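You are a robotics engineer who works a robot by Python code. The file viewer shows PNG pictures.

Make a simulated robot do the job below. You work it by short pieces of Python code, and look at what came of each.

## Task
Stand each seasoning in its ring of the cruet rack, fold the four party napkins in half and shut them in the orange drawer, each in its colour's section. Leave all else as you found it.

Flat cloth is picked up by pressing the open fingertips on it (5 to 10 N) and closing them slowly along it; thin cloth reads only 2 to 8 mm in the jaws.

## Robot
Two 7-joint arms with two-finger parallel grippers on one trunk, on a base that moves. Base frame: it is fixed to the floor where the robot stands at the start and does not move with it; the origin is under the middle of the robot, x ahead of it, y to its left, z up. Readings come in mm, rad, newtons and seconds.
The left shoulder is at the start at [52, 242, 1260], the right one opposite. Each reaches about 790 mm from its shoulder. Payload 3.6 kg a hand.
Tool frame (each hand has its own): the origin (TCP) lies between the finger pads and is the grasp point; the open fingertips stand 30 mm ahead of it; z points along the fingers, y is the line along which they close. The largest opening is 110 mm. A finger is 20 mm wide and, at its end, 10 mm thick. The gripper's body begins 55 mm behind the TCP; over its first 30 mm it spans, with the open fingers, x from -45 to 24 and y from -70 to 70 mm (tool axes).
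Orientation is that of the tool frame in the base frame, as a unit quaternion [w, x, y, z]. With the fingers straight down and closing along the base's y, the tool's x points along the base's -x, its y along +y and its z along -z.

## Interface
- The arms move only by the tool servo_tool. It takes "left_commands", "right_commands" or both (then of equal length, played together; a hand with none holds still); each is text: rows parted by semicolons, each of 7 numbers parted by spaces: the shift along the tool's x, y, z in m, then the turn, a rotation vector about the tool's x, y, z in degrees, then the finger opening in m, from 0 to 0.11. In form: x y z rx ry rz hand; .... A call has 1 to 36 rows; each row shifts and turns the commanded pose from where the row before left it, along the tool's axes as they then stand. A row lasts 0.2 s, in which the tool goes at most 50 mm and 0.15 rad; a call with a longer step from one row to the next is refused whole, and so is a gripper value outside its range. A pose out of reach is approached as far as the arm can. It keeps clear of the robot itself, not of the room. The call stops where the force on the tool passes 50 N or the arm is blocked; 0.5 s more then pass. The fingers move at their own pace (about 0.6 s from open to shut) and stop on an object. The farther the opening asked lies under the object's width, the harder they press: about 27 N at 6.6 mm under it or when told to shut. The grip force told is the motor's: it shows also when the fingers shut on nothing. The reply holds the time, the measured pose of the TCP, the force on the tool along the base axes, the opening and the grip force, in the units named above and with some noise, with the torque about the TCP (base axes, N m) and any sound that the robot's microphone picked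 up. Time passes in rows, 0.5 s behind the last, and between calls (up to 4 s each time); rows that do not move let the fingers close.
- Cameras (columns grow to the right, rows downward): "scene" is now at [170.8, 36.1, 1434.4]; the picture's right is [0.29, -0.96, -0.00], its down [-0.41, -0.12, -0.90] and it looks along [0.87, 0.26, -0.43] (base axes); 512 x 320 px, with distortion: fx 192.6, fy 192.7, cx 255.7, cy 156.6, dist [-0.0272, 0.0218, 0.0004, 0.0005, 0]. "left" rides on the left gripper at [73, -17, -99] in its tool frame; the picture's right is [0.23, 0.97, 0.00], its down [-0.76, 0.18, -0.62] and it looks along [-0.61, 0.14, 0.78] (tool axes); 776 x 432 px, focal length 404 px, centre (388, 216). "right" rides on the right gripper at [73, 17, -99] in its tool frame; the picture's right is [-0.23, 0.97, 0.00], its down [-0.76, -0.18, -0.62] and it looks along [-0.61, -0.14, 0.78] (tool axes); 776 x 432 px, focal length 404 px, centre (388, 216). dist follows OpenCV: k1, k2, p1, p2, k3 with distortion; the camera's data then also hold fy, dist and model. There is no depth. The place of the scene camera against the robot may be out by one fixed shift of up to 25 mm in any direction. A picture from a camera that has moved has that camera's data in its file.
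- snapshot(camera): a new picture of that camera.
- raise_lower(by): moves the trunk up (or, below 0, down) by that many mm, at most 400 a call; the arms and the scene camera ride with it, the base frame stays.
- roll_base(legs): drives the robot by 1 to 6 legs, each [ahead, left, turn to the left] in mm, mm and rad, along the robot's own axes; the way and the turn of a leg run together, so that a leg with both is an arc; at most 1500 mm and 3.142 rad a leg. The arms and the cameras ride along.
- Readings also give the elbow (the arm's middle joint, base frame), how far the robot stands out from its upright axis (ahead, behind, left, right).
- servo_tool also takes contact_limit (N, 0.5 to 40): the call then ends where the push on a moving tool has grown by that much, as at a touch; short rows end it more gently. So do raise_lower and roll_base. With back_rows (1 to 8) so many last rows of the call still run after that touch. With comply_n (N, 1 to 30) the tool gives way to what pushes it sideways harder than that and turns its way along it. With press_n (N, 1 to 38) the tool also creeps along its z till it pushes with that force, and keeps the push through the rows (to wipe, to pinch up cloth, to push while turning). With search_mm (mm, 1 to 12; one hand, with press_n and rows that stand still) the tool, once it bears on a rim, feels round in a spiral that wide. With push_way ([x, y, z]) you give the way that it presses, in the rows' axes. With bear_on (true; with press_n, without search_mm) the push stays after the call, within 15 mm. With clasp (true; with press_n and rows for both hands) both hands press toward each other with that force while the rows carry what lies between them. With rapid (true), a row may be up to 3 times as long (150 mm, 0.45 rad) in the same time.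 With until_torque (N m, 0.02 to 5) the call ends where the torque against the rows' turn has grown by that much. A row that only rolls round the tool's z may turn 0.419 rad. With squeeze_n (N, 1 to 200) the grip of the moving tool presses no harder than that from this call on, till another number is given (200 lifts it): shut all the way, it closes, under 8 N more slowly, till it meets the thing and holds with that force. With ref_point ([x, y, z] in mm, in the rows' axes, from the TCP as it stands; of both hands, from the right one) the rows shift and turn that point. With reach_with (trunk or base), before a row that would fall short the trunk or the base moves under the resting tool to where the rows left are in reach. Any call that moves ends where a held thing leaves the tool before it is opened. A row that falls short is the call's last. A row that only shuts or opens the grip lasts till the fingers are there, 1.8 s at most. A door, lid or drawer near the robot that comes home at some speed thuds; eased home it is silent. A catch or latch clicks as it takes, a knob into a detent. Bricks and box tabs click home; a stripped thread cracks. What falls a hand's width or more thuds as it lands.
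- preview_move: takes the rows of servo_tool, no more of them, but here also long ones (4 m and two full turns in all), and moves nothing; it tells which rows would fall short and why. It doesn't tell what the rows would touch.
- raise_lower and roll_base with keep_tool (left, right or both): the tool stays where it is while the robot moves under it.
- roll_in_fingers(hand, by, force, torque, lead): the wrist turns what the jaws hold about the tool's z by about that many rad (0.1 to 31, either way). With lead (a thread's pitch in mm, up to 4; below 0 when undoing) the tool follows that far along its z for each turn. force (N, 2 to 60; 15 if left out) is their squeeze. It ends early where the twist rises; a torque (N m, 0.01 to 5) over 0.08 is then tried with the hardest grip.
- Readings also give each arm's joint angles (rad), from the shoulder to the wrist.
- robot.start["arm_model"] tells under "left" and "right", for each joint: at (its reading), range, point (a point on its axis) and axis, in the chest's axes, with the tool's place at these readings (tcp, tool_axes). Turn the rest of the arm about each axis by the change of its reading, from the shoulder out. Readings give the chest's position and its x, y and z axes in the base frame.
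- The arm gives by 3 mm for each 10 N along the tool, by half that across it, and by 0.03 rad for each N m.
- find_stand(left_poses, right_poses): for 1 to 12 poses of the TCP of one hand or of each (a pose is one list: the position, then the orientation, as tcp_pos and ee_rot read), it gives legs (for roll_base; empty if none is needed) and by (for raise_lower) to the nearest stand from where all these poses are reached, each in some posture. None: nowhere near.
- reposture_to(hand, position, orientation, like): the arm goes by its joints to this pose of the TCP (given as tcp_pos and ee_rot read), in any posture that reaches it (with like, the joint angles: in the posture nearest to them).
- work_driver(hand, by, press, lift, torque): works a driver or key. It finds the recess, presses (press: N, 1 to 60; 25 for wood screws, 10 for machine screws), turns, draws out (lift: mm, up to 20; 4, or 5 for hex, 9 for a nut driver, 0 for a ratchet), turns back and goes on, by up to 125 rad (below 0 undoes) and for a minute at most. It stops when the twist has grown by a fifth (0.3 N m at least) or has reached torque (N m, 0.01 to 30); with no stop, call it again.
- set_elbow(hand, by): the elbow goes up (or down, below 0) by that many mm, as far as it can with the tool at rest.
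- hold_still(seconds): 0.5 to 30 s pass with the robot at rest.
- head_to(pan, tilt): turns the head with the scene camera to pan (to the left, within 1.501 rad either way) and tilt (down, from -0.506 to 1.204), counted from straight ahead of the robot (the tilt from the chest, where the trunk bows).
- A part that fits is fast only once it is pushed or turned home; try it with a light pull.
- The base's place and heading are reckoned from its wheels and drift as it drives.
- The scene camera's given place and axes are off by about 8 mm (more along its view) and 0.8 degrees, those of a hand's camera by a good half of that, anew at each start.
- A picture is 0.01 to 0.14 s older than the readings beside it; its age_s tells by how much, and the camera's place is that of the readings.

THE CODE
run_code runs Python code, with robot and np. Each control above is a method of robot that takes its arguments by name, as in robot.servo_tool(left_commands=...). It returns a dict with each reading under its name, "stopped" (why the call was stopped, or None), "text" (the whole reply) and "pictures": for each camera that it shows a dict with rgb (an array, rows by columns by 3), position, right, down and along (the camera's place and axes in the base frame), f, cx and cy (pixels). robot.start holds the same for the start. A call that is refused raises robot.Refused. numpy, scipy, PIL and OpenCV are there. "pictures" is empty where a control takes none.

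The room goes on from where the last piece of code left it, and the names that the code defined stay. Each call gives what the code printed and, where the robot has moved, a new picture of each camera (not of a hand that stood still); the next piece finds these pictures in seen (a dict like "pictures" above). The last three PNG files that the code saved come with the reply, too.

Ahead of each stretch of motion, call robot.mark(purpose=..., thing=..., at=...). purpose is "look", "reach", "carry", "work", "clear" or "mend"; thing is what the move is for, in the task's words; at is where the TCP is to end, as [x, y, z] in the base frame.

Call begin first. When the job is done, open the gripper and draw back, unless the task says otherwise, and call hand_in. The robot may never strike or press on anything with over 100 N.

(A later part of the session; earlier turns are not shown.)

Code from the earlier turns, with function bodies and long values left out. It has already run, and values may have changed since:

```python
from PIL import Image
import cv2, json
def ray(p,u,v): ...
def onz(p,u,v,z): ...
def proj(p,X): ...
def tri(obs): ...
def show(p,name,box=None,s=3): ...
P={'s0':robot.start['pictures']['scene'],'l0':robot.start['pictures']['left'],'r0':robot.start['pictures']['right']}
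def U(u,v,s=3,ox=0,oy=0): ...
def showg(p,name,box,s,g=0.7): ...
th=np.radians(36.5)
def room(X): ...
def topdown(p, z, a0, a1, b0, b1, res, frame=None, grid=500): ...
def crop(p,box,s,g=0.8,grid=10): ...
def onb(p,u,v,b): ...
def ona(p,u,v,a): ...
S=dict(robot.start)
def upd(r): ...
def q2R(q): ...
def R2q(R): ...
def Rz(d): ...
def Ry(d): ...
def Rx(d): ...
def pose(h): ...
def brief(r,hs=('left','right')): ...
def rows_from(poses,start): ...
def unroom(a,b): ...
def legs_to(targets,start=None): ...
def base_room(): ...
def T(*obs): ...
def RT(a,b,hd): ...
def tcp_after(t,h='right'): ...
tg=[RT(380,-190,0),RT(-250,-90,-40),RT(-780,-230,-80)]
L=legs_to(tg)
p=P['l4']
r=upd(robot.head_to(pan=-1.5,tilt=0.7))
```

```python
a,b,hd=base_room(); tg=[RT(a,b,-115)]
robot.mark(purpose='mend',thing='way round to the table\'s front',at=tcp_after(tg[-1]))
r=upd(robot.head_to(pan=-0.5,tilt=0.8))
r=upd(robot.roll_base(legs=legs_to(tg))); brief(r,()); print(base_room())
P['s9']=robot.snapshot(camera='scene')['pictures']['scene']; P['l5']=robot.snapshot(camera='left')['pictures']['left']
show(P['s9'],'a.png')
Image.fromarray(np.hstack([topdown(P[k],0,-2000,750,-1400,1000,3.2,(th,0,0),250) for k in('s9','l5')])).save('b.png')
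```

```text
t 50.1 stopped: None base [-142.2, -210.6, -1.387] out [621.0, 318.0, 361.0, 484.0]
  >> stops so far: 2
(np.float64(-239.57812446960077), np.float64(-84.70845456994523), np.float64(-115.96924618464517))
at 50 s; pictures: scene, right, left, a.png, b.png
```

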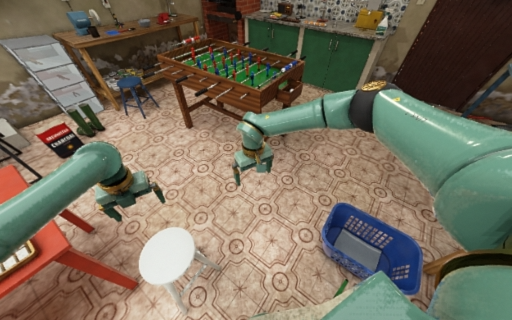

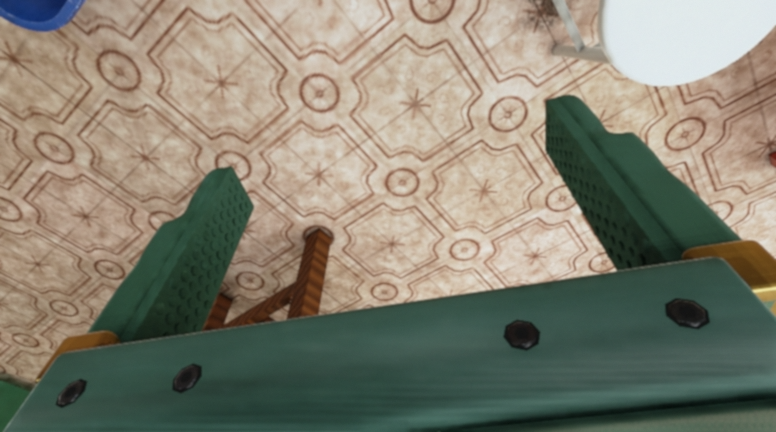

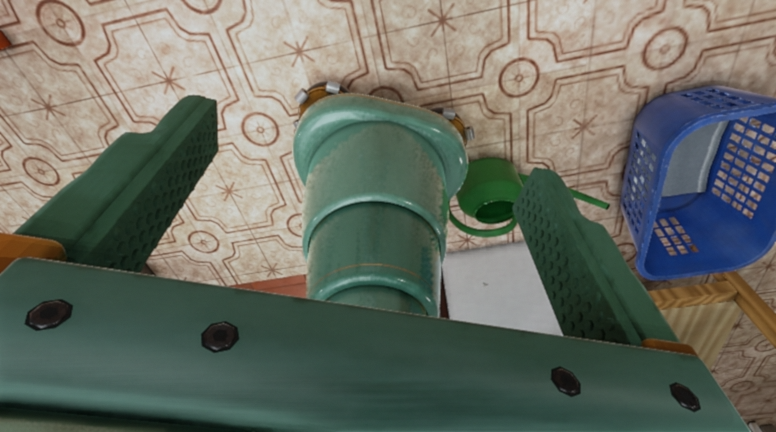

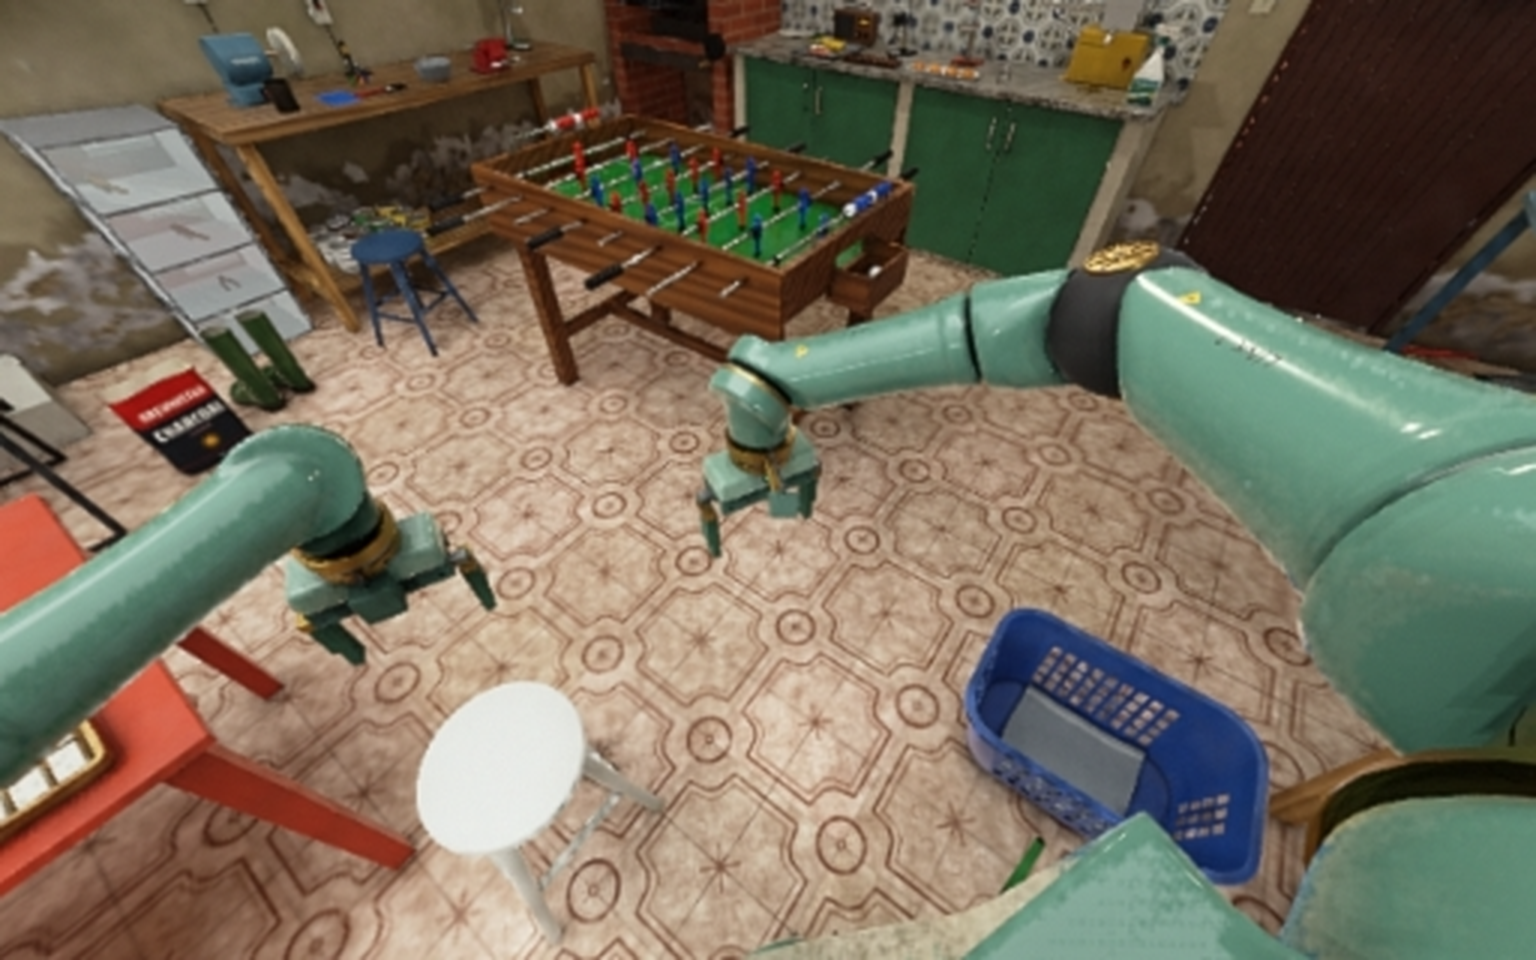

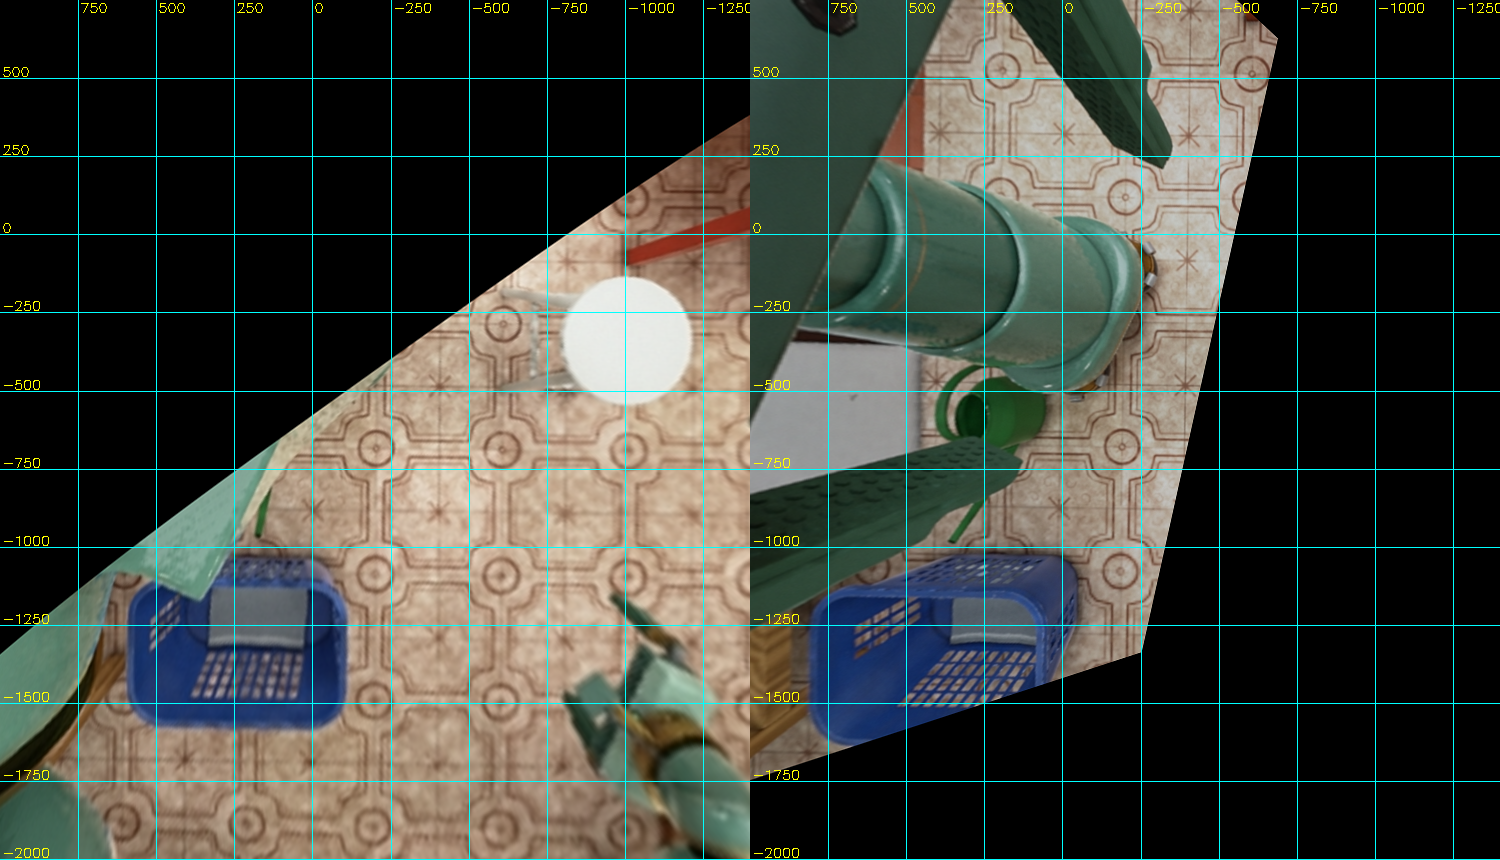

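```python
tg=[RT(-330,-262,-120),RT(-620,-266,-120),RT(-830,-425,-116),RT(-900,-800,-100),RT(-720,-1600,-80),RT(-500,-2200,-35)]
robot.mark(purpose='mend',thing='way round to the table\'s front',at=tcp_after(tg[-1]))
r=upd(robot.head_to(pan=0.35,tilt=0.75))
L=legs_to(tg); print(L)
r=upd(robot.roll_base(legs=L)); brief(r,()); print(base_room())
P['s10']=robot.snapshot(camera='scene')['pictures']['scene']
show(P['s10'],'a.png')
Image.fromarray(topdown(P['s10'],0,-600,2600,-3800,-1000,3,(th,0,0),200)).save('b.png')
```

```text
[[199.0, 3.1, -0.0723], [148.5, -249.1, 0.0], [239.0, -110.8, 0.0698], [379.5, 49.5, 0.2793], [804.1, 180.9, 0.3491], [640.6, -140.4, 0.7854]]
t 83.4 stopped: None base [914.8, -2053.0, 0.044] out [621.0, 315.0, 362.0, 483.0]
  >> stops so far: 2
(np.float64(-485.8029251078732), np.float64(-2194.462020167274), np.float64(-33.97898570142438))
at 83 s; pictures: scene, right, left, a.png, b.png
```

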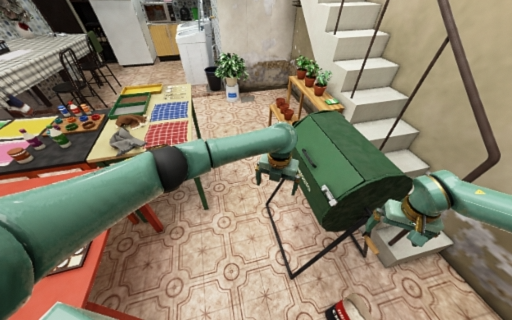

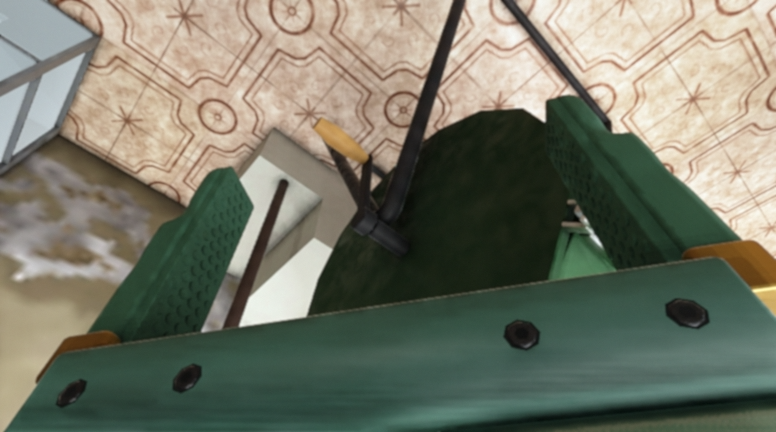

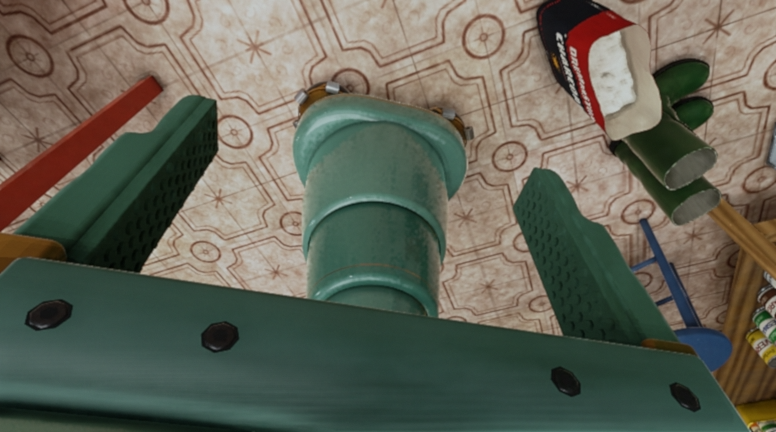

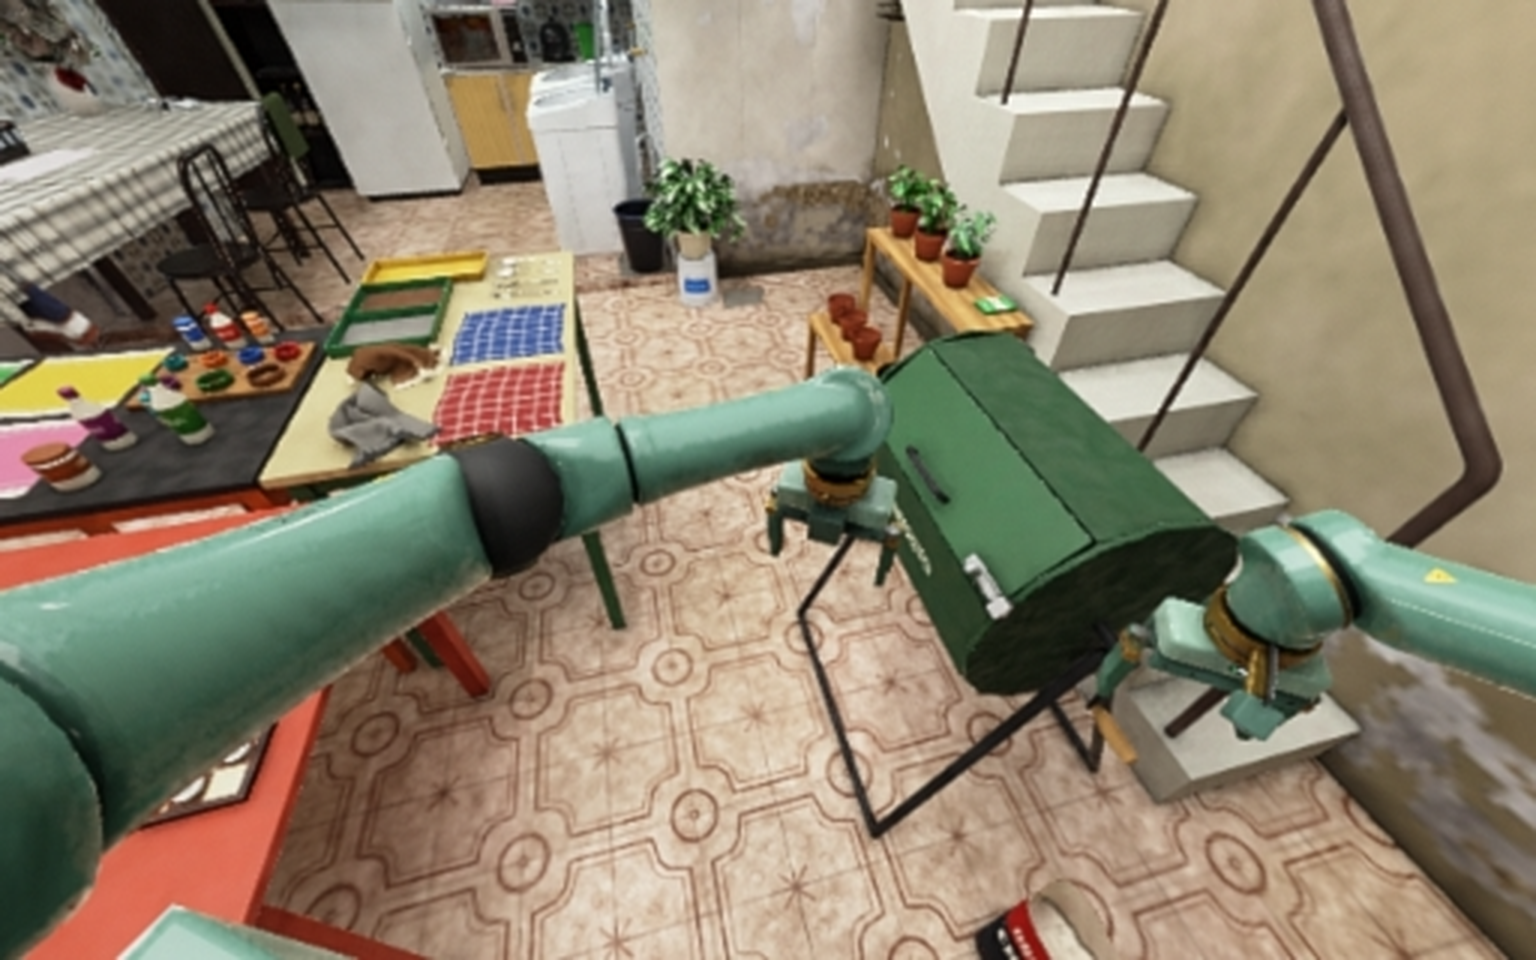

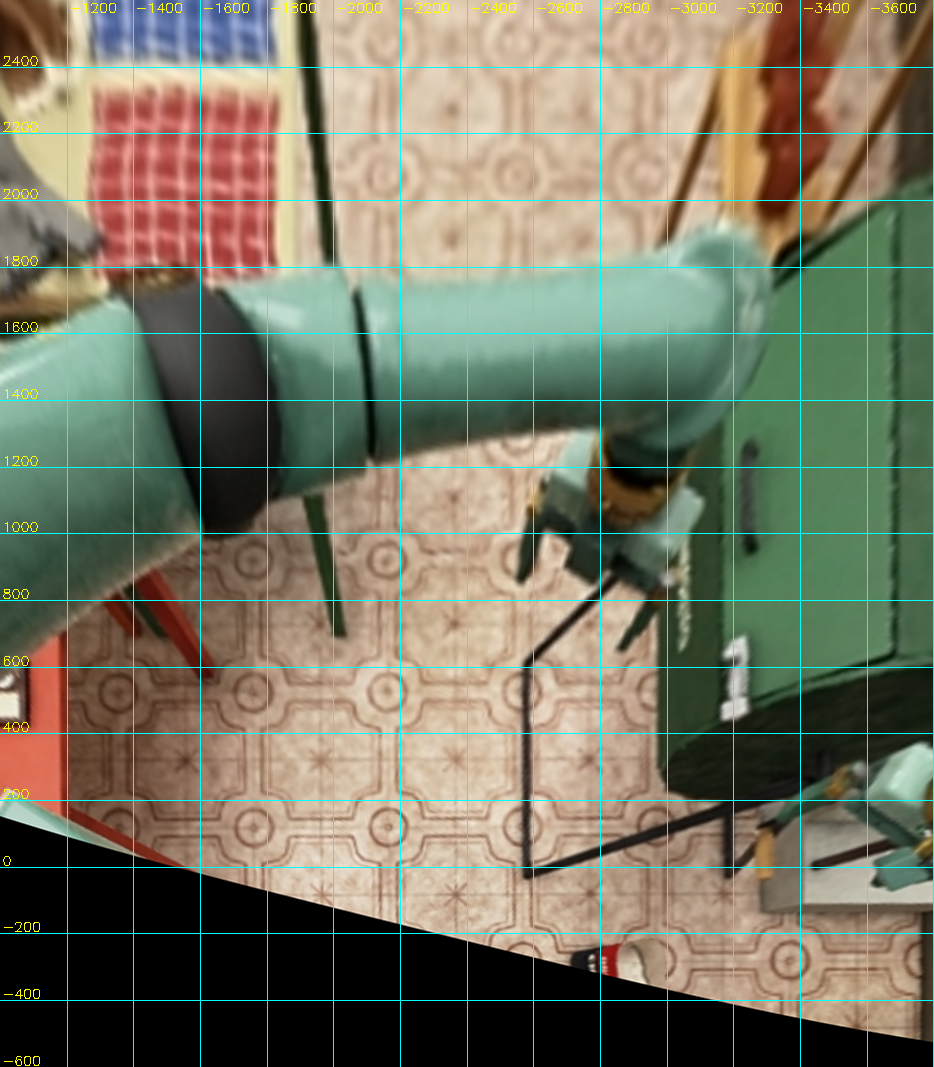

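```python
P['l6']=seen['left']; P['r6']=seen['right']
def tobase(p,b):
    x,y,h=b; R=Rz(-np.degrees(h)); q=dict(p)
    q['position']=R.apply(np.array(p['position'])-[x,y,0])
    for k in('right','down','along'): q[k]=R.apply(p[k])
    return q
A=tobase(P['l1'],[0.7,2.6,0]); B=tobase(P['l6'],[914.8,-2053.0,0.044])
print(A['position'],B['position'])
Image.fromarray(np.vstack([crop(A,(270,95,500,215),6),crop(B,(270,70,500,190),6)])).save('a.png')
```

```text
[592.2 112.4 990.7] [ 591.7  114.4 1169.9]
at 83 s; pictures: a.png
```

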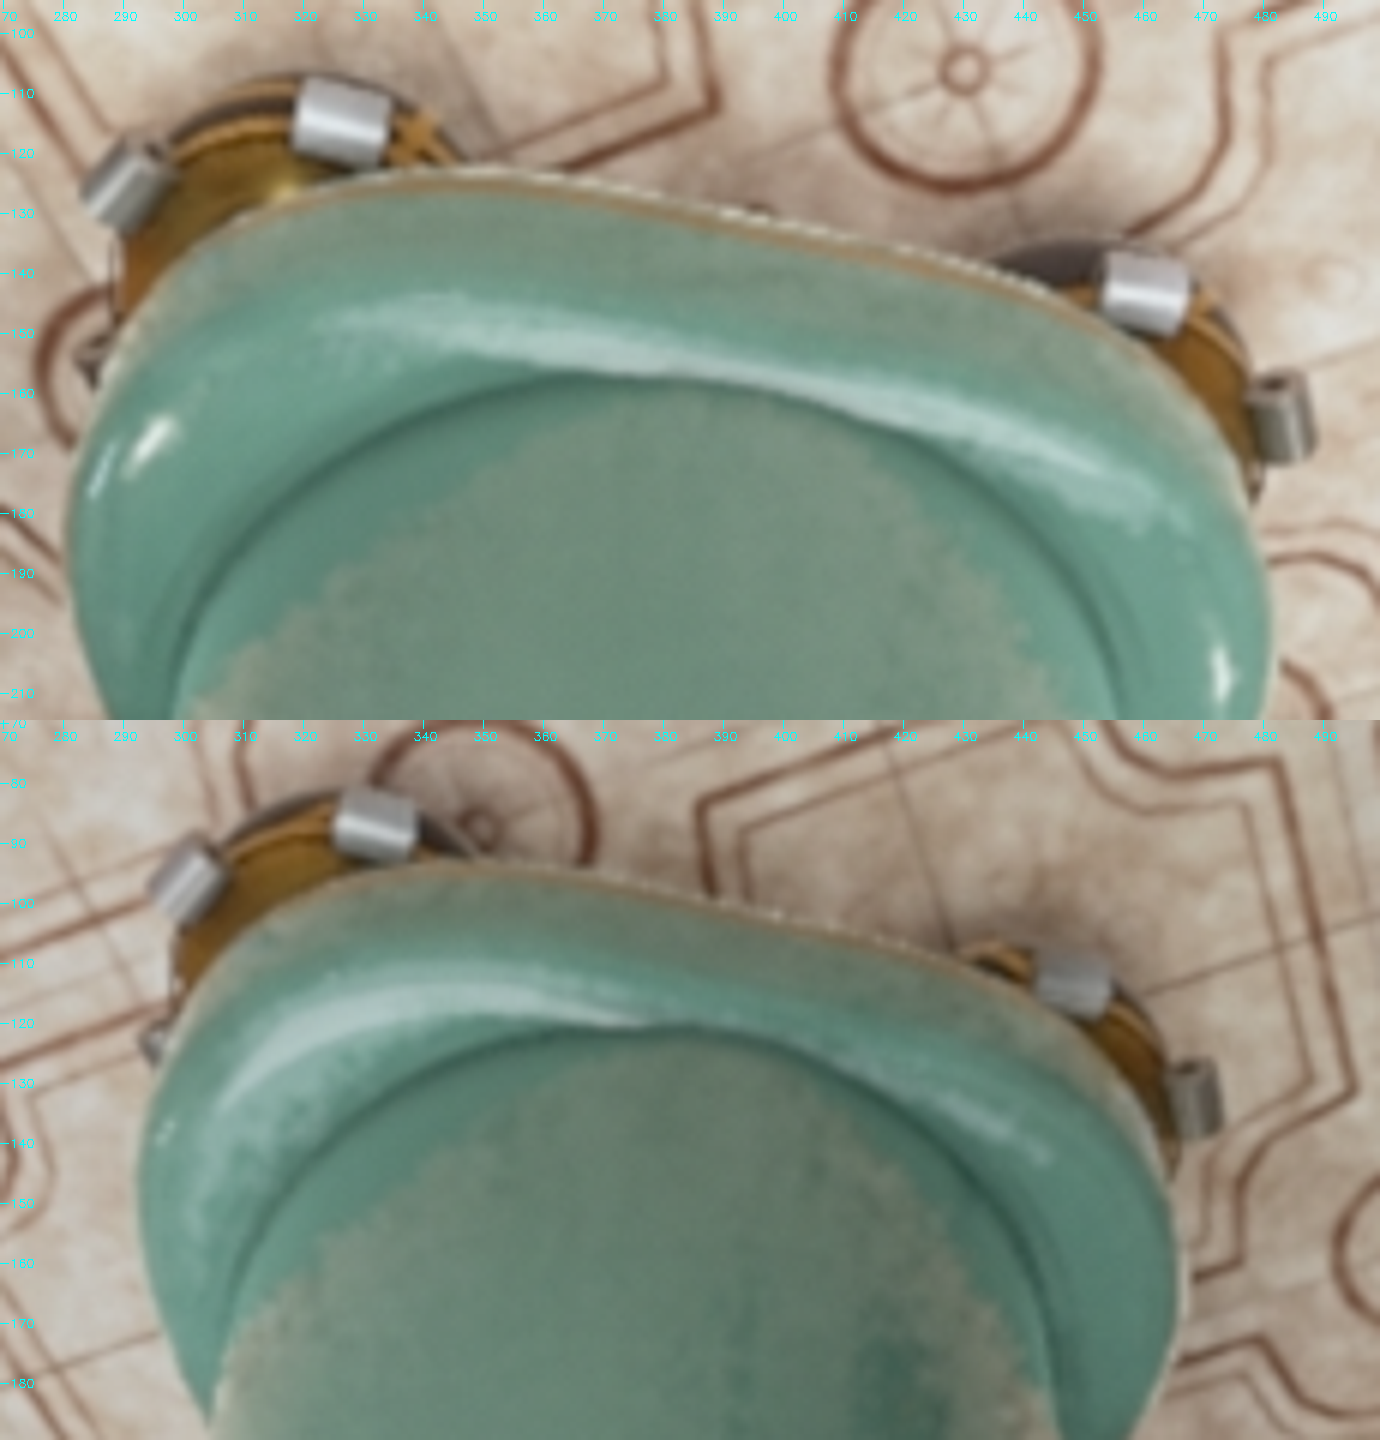

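```python
for n,a_,b_ in [('L1',(326.3,115),(332,87)),('L2',(290.3,125.3),(300.3,96.3)),('L3',(285,154),(295,123.5)),('R1',(460.3,143.3),(448.3,113)),('R2',(483,164),(468.5,132.5)),('front',(388,128.3),(388,99.5)),('colbase',(385,157.7),(384,120.3))]:
    X,e=tri([(A,*a_),(B,*b_)]); print(n,X,e,'r',np.hypot(X[0],X[1]))
o=[topdown(q,z,-350,350,-350,350,1.5,None,100) for z in (100,200) for q in (A,B)]
Image.fromarray(np.vstack([np.hstack(o[:2]),np.hstack(o[2:])])).save('a.png')
p=P['s10']
for n,c in [('bar near',(872,836)),('bar far',(798,612)),('yleg',(626,628)),('redleg',(489,693))]: print(n,room(onz(p,*U(*c),0)))
```

```text
L1 [179.8 165.4 124.3] [0.8, 0.8] r 244.3751029535675
L2 [133.2 244.4 119.3] [1.0, 1.0] r 278.38238260413584
L3 [ 39.8 254.3  97.2] [0.7, 0.7] r 257.41356541930764
R1 [ 187.3 -151.   140. ] [0.9, 0.9] r 240.627792251837
R2 [ 140.3 -228.   128.4] [0.9, 0.9] r 267.70644172977734
front [181.8  18.2 128.9] [2.5, 2.5] r 182.75773113866384
colbase [190.9  28.1 282.1] [0.4, 0.4] r 192.91400951721195
bar near [  -30.3 -2571.3     0. ]
bar far [  614.1 -2573.3     0. ]
yleg [  687.2 -2038.      0. ]
redleg [  567.2 -1642.8    -0. ]
at 83 s; pictures: a.png
```

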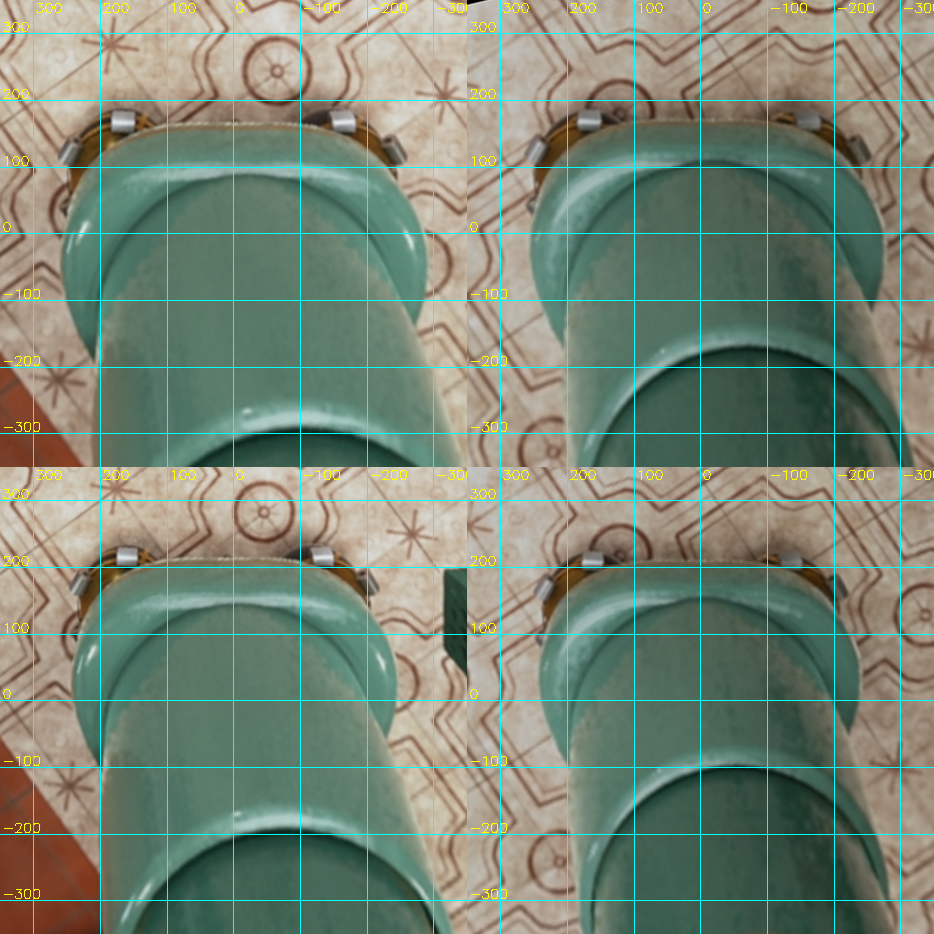

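```python
tg=[RT(-100,-2250,0),RT(330,-2345,30)]
robot.mark(purpose='mend',thing='way round to the table\'s front',at=tcp_after(tg[-1]))
r=upd(robot.head_to(pan=-0.35,tilt=1.0))
L=legs_to(tg); print(L)
r=upd(robot.roll_base(legs=L)); brief(r,()); print(base_room())
P['s11']=robot.snapshot(camera='scene')['pictures']['scene']; P['l7']=robot.snapshot(camera='left')['pictures']['left']; P['r7']=robot.snapshot(camera='right')['pictures']['right']
show(P['s11'],'a.png')
Image.fromarray(np.hstack([topdown(P[k],0,-200,1300,-2800,-1800,1.4,(th,0,0),100) for k in('s11','l7')])).save('b.png')
Image.fromarray(topdown(P['s10'],0,-200,1300,-2800,-1800,1.4,(th,0,0),100)).save('c.png')
```

```text
[[391.0, 60.5, 0.593], [395.3, -205.4, 0.5236]]
t 95.5 stopped: None base [1666.9, -1701.7, 1.142] out [620.0, 309.0, 362.0, 484.0]
  >> stops so far: 2
(np.float64(327.7390647480821), np.float64(-2359.4333229481294), np.float64(28.931780203940008))
at 95 s; pictures: scene, right, left, a.png, b.png, c.png
```

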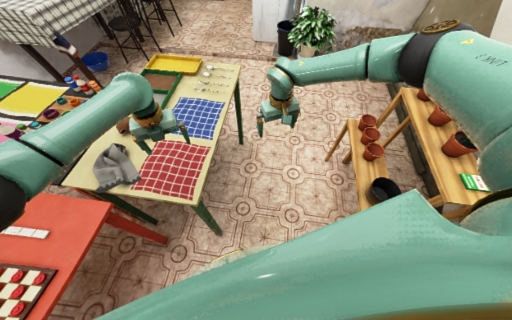

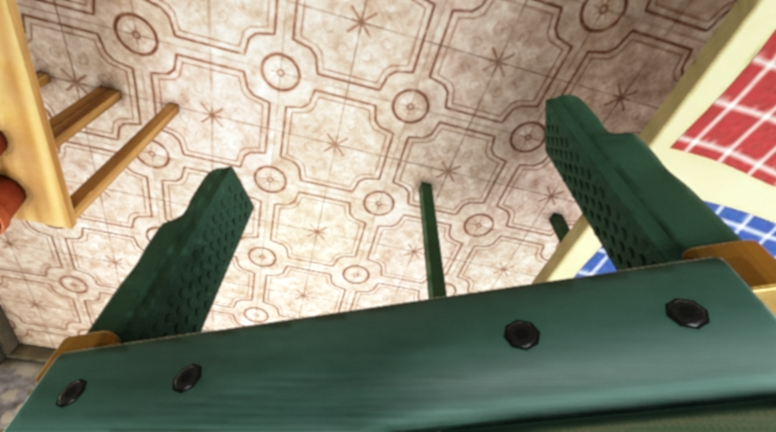

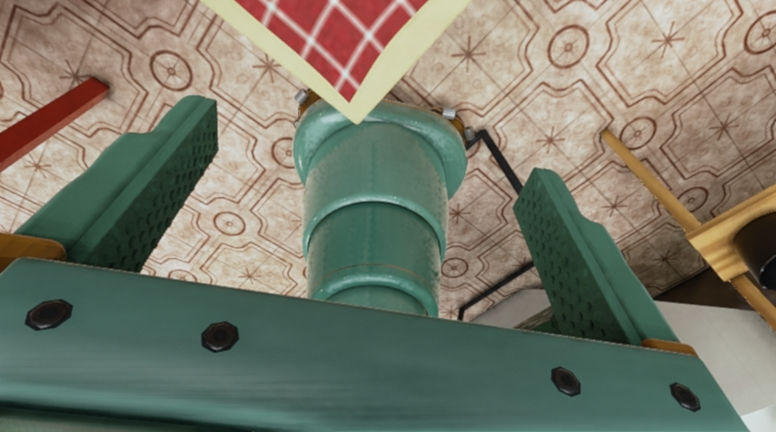

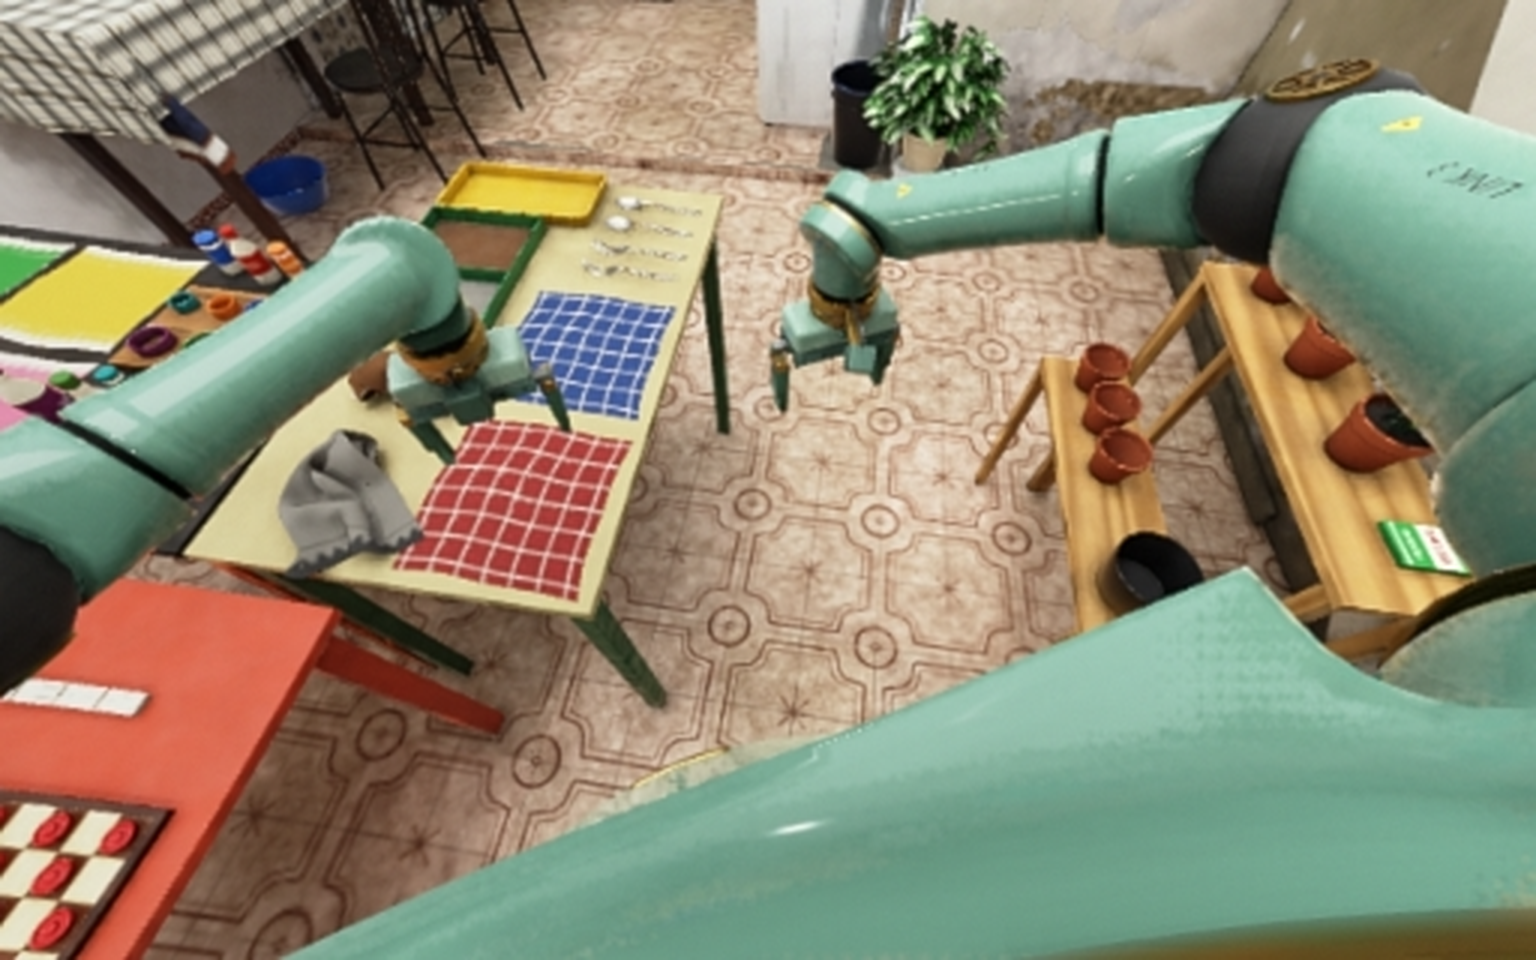

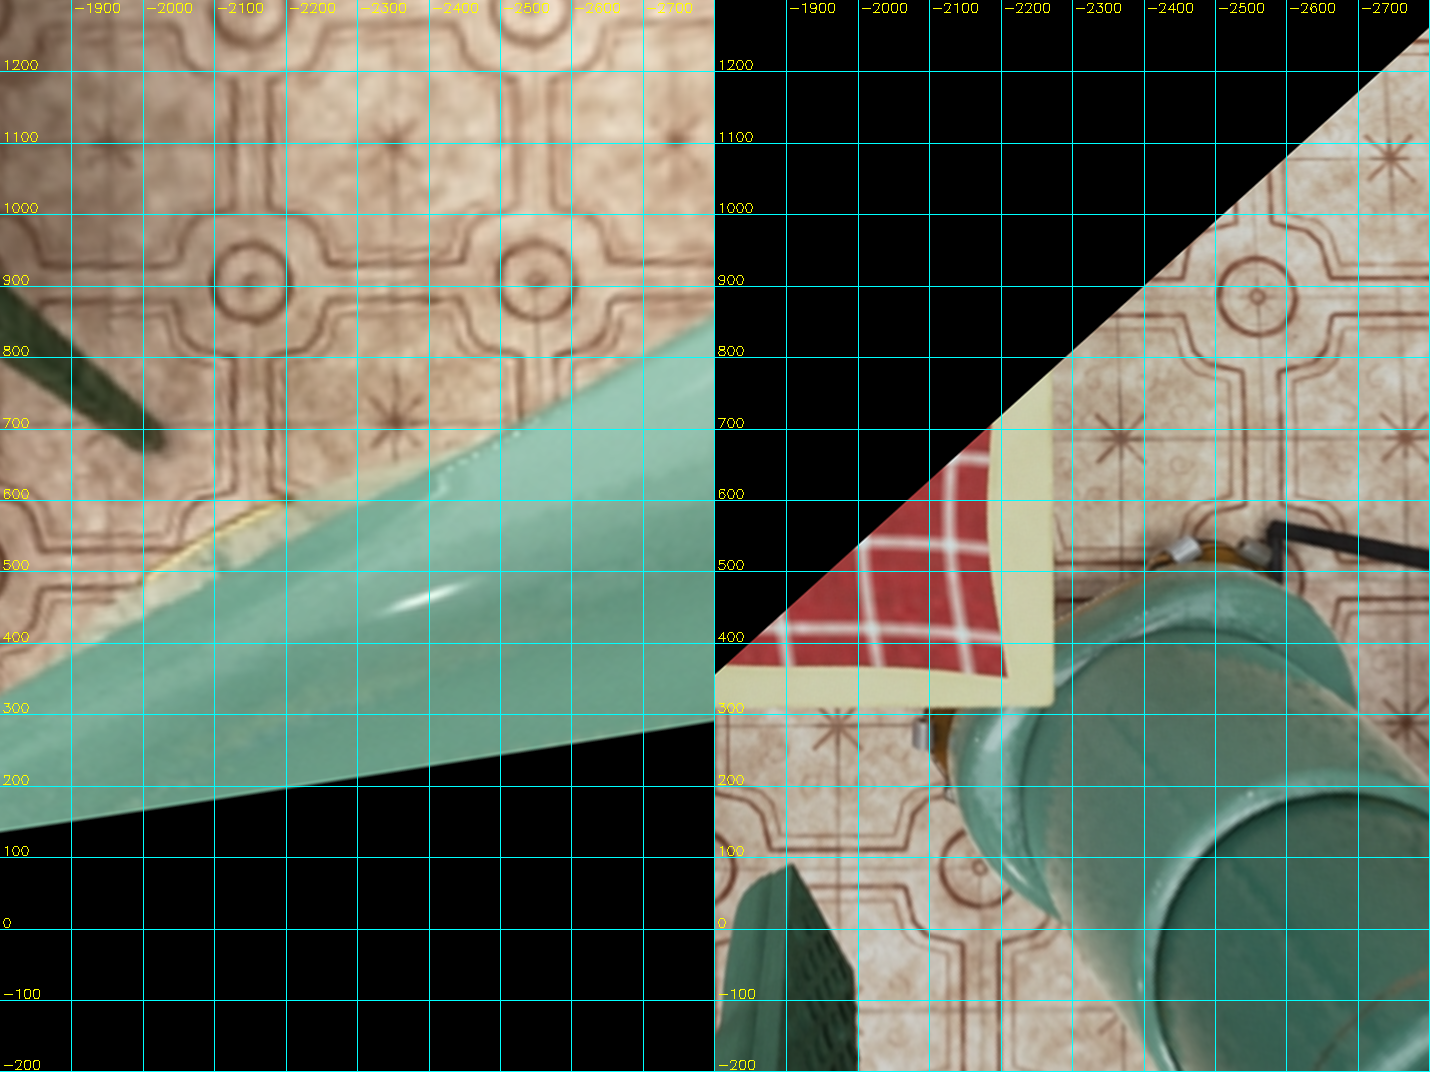

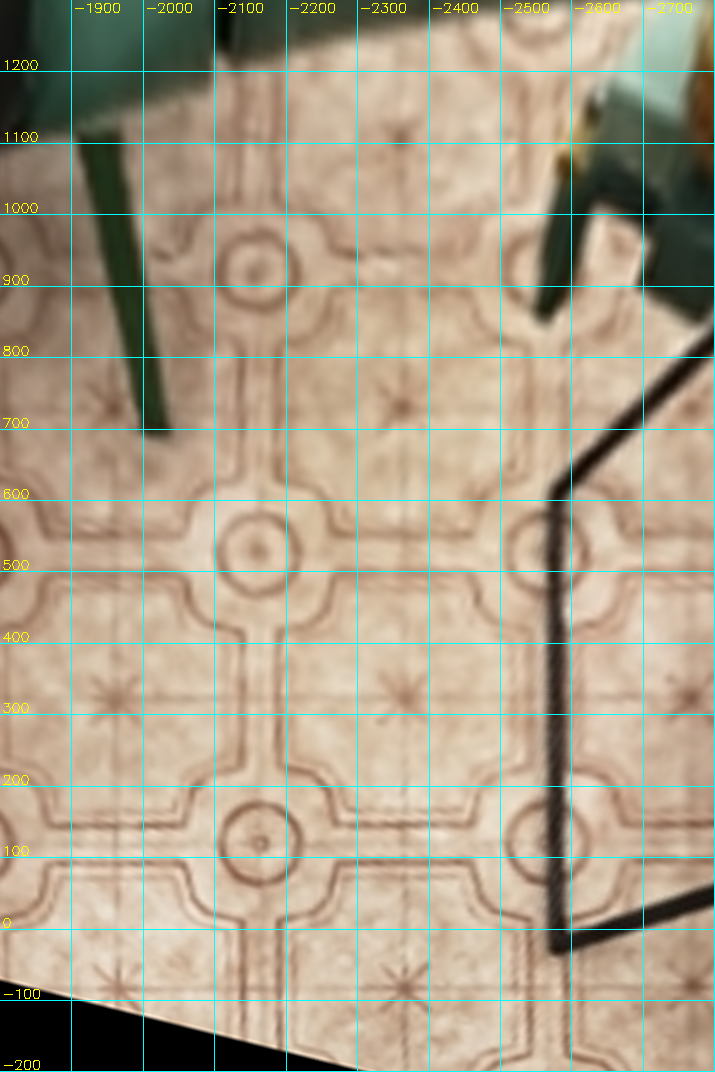

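```python
tg=[RT(790,-2366,29),RT(1850,-2420,35)]
robot.mark(purpose='mend',thing='way round to the table\'s front',at=tcp_after(tg[-1]))
r=upd(robot.head_to(pan=0.7,tilt=0.45))
L=legs_to(tg); print(L)
r=upd(robot.roll_base(legs=L)); brief(r,()); print(base_room())
P['s12']=robot.snapshot(camera='scene')['pictures']['scene']
show(P['s12'],'a.png')
Image.fromarray(topdown(P['s12'],0,1000,3400,-2400,400,3,(th,0,0),200)).save('b.png')
```

```text
[[401.4, -229.8, 0.0012], [870.7, -607.8, 0.1047]]
t 103.3 stopped: stopped in leg 1: the robot was blocked (the scanner: something stands in the base's way); the commanded pose is now the measured one base [1799.3, -1606.6, 1.142] out [621.0, 281.0, 362.0, 484.0]
  >> stops so far: 3
  >> stopped in leg 1: the robot was blocked (the scanner: something stands in the base's way); the commanded pose is now the measured one
(np.float64(490.73736011385415), np.float64(-2361.7410724693095), np.float64(28.931780203940008))
at 103 s; pictures: scene, right, left, a.png, b.png
```

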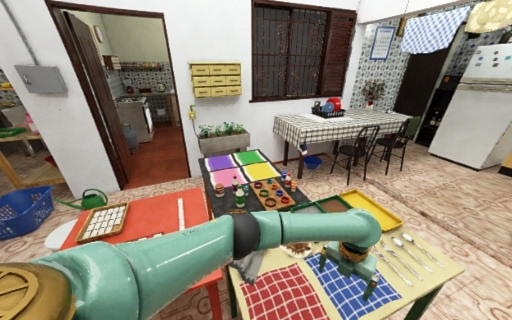

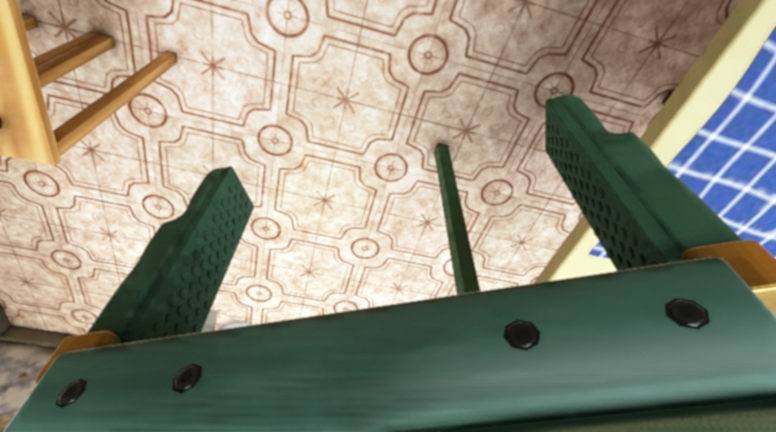

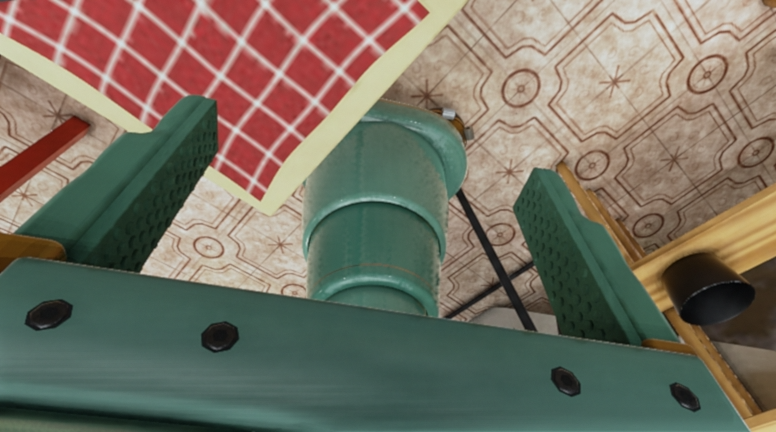

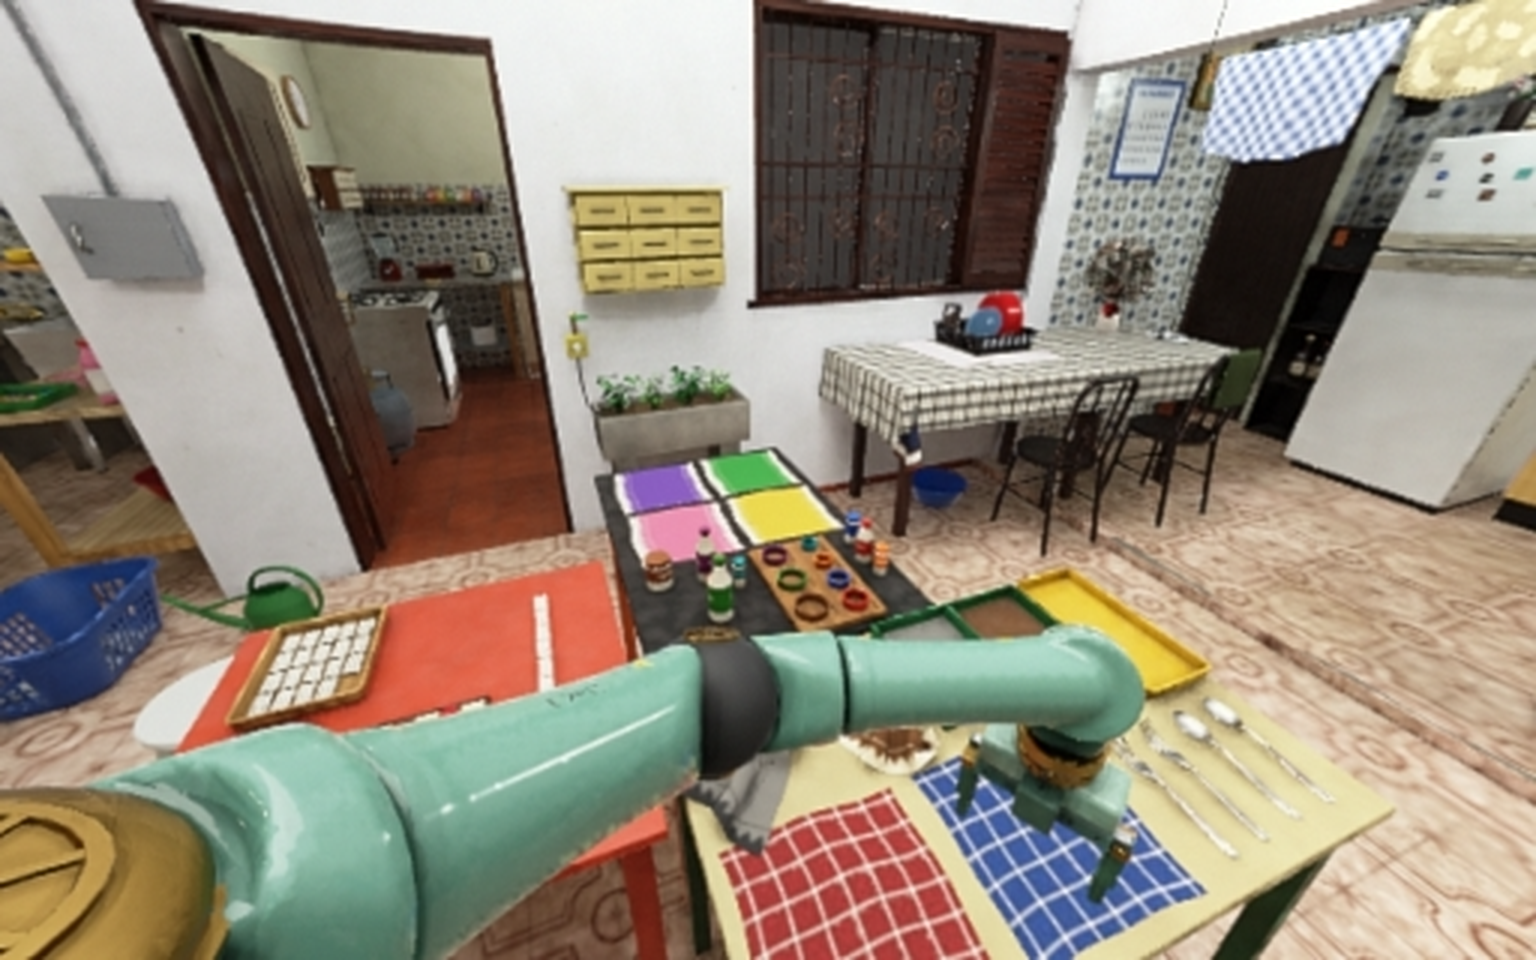

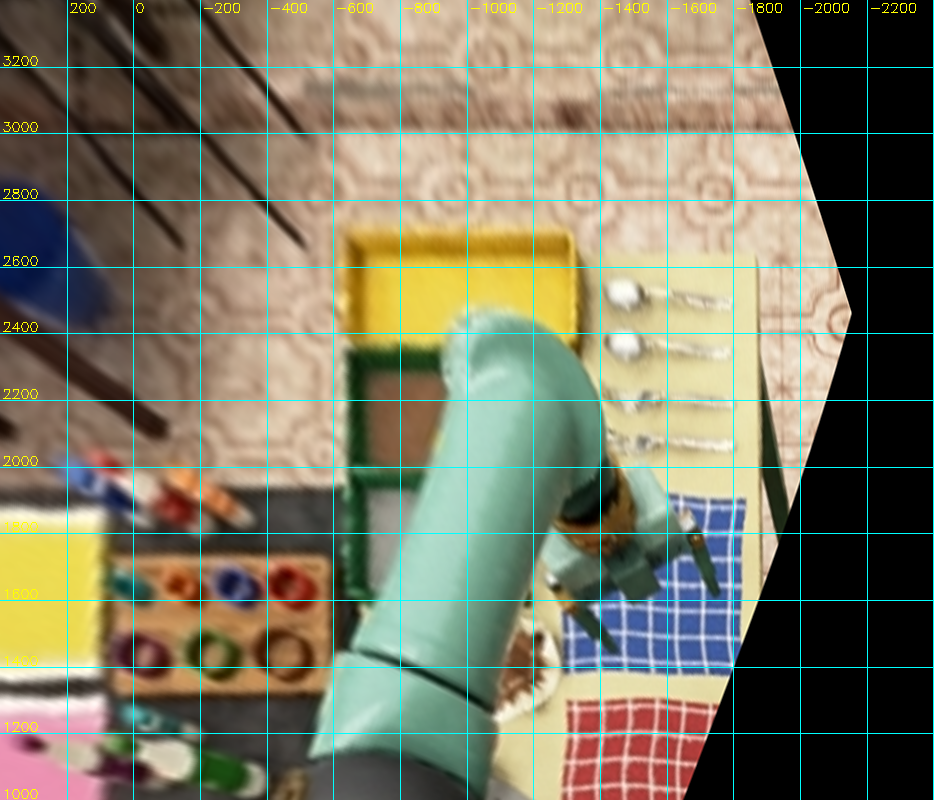

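```python
P['l8']=seen['left']
Image.fromarray(topdown(P['l8'],0,0,1200,-3000,-1800,1.4,(th,0,0),100)).save('b.png')
# slanted leg: lies in plane a=const
for c in [(460,195),(490,255),(525,320)]: print(ona(P['l8'],*c,565))
for c in [(484,133),(500,160),(520,190)]: print(ona(P['l7'],*c,565))
def clear(path,n=20):
    out=[]
    for (A_,B_) in zip(path[:-1],path[1:]):
        m=np.full(7,1e9)
        for t in np.linspace(0,1,n):
            a,b,h=np.array(A_)*(1-t)+np.array(B_)*t; c=np.array([a,b]); h=np.radians(h)
            tur=[c+200*np.array([np.cos(h+k),np.sin(h+k)]) for k in (np.pi/3,-np.pi/3,np.pi)]
            ang=np.linspace(0,2*np.pi,60); pts=np.vstack([t_+90*np.stack([np.cos(ang),np.sin(ang)],1) for t_ in tur]+[c+212*np.stack([np.cos(ang),np.sin(ang)],1)])
            hull=cv2.convexHull(pts.astype(np.float32))
            Rm=np.array([[np.cos(h),-np.sin(h)],[np.sin(h),np.cos(h)]]); rect=(c+np.array([[195,262],[-291,262],[-291,-262],[195,-262]])@Rm.T).astype(np.float32)
            d=lambda H,ps:min(-cv2.pointPolygonTest(H,(float(q[0]),float(q[1])),True) for q in ps)
            foot=[(555,-2573),(578,-2573)]; sl=[(555,-2648),(578,-2648)]; leg=[(650,-2040),(682,-2040)]
            m=np.minimum(m,[d(hull,foot),d(hull,leg),min(np.linalg.norm(c-q) for q in sl),min(np.linalg.norm(c-q) for q in leg),d(rect,sl),d(rect,leg),d(rect,foot)])
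        out.append(m)
    return np.array(out)
print('hull-foot hull-leg c-slant c-leg rect-slant rect-leg rect-foot')
print(clear([(328,-2359,29),(491,-2362,29)]))
print(clear([(491,-2362,29),(555,-2343,10),(670,-2348,-6),(860,-2385,-10)]))
print(clear([(491,-2362,29),(545,-2338,8),(670,-2345,-8),(860,-2385,-10)]))
```

```text
[  565.  -2617.5   148.8]
[  565.  -2697.2   360.1]
[  565.  -2779.7   536.8]
[  565.  -2579.5    19.4]
[  565.  -2615.3   143.7]
[  565.  -2667.1   247.2]
hull-foot hull-leg c-slant c-leg rect-slant rect-leg rect-foot
[[  5.1 107.7 293.1 359.1  19.2 100.2 -46.4]]
[[  4.9  28.2 293.1 317.5  19.2   3.4 -46.4]
 [  7.7  27.8 303.7 306.9  37.1  14.3 -37.6]
 [ 29.9  80.2 313.8 308.2  42.8  41.3 -31.5]]
[[  5.1  26.6 293.1 316.   19.2   2.9 -46.4]
 [  7.4  25.9 307.7 303.4  43.9  14.  -31.1]
 [ 31.3  80.4 316.7 305.2  45.9  37.2 -28.1]]
at 103 s; pictures: b.png
```

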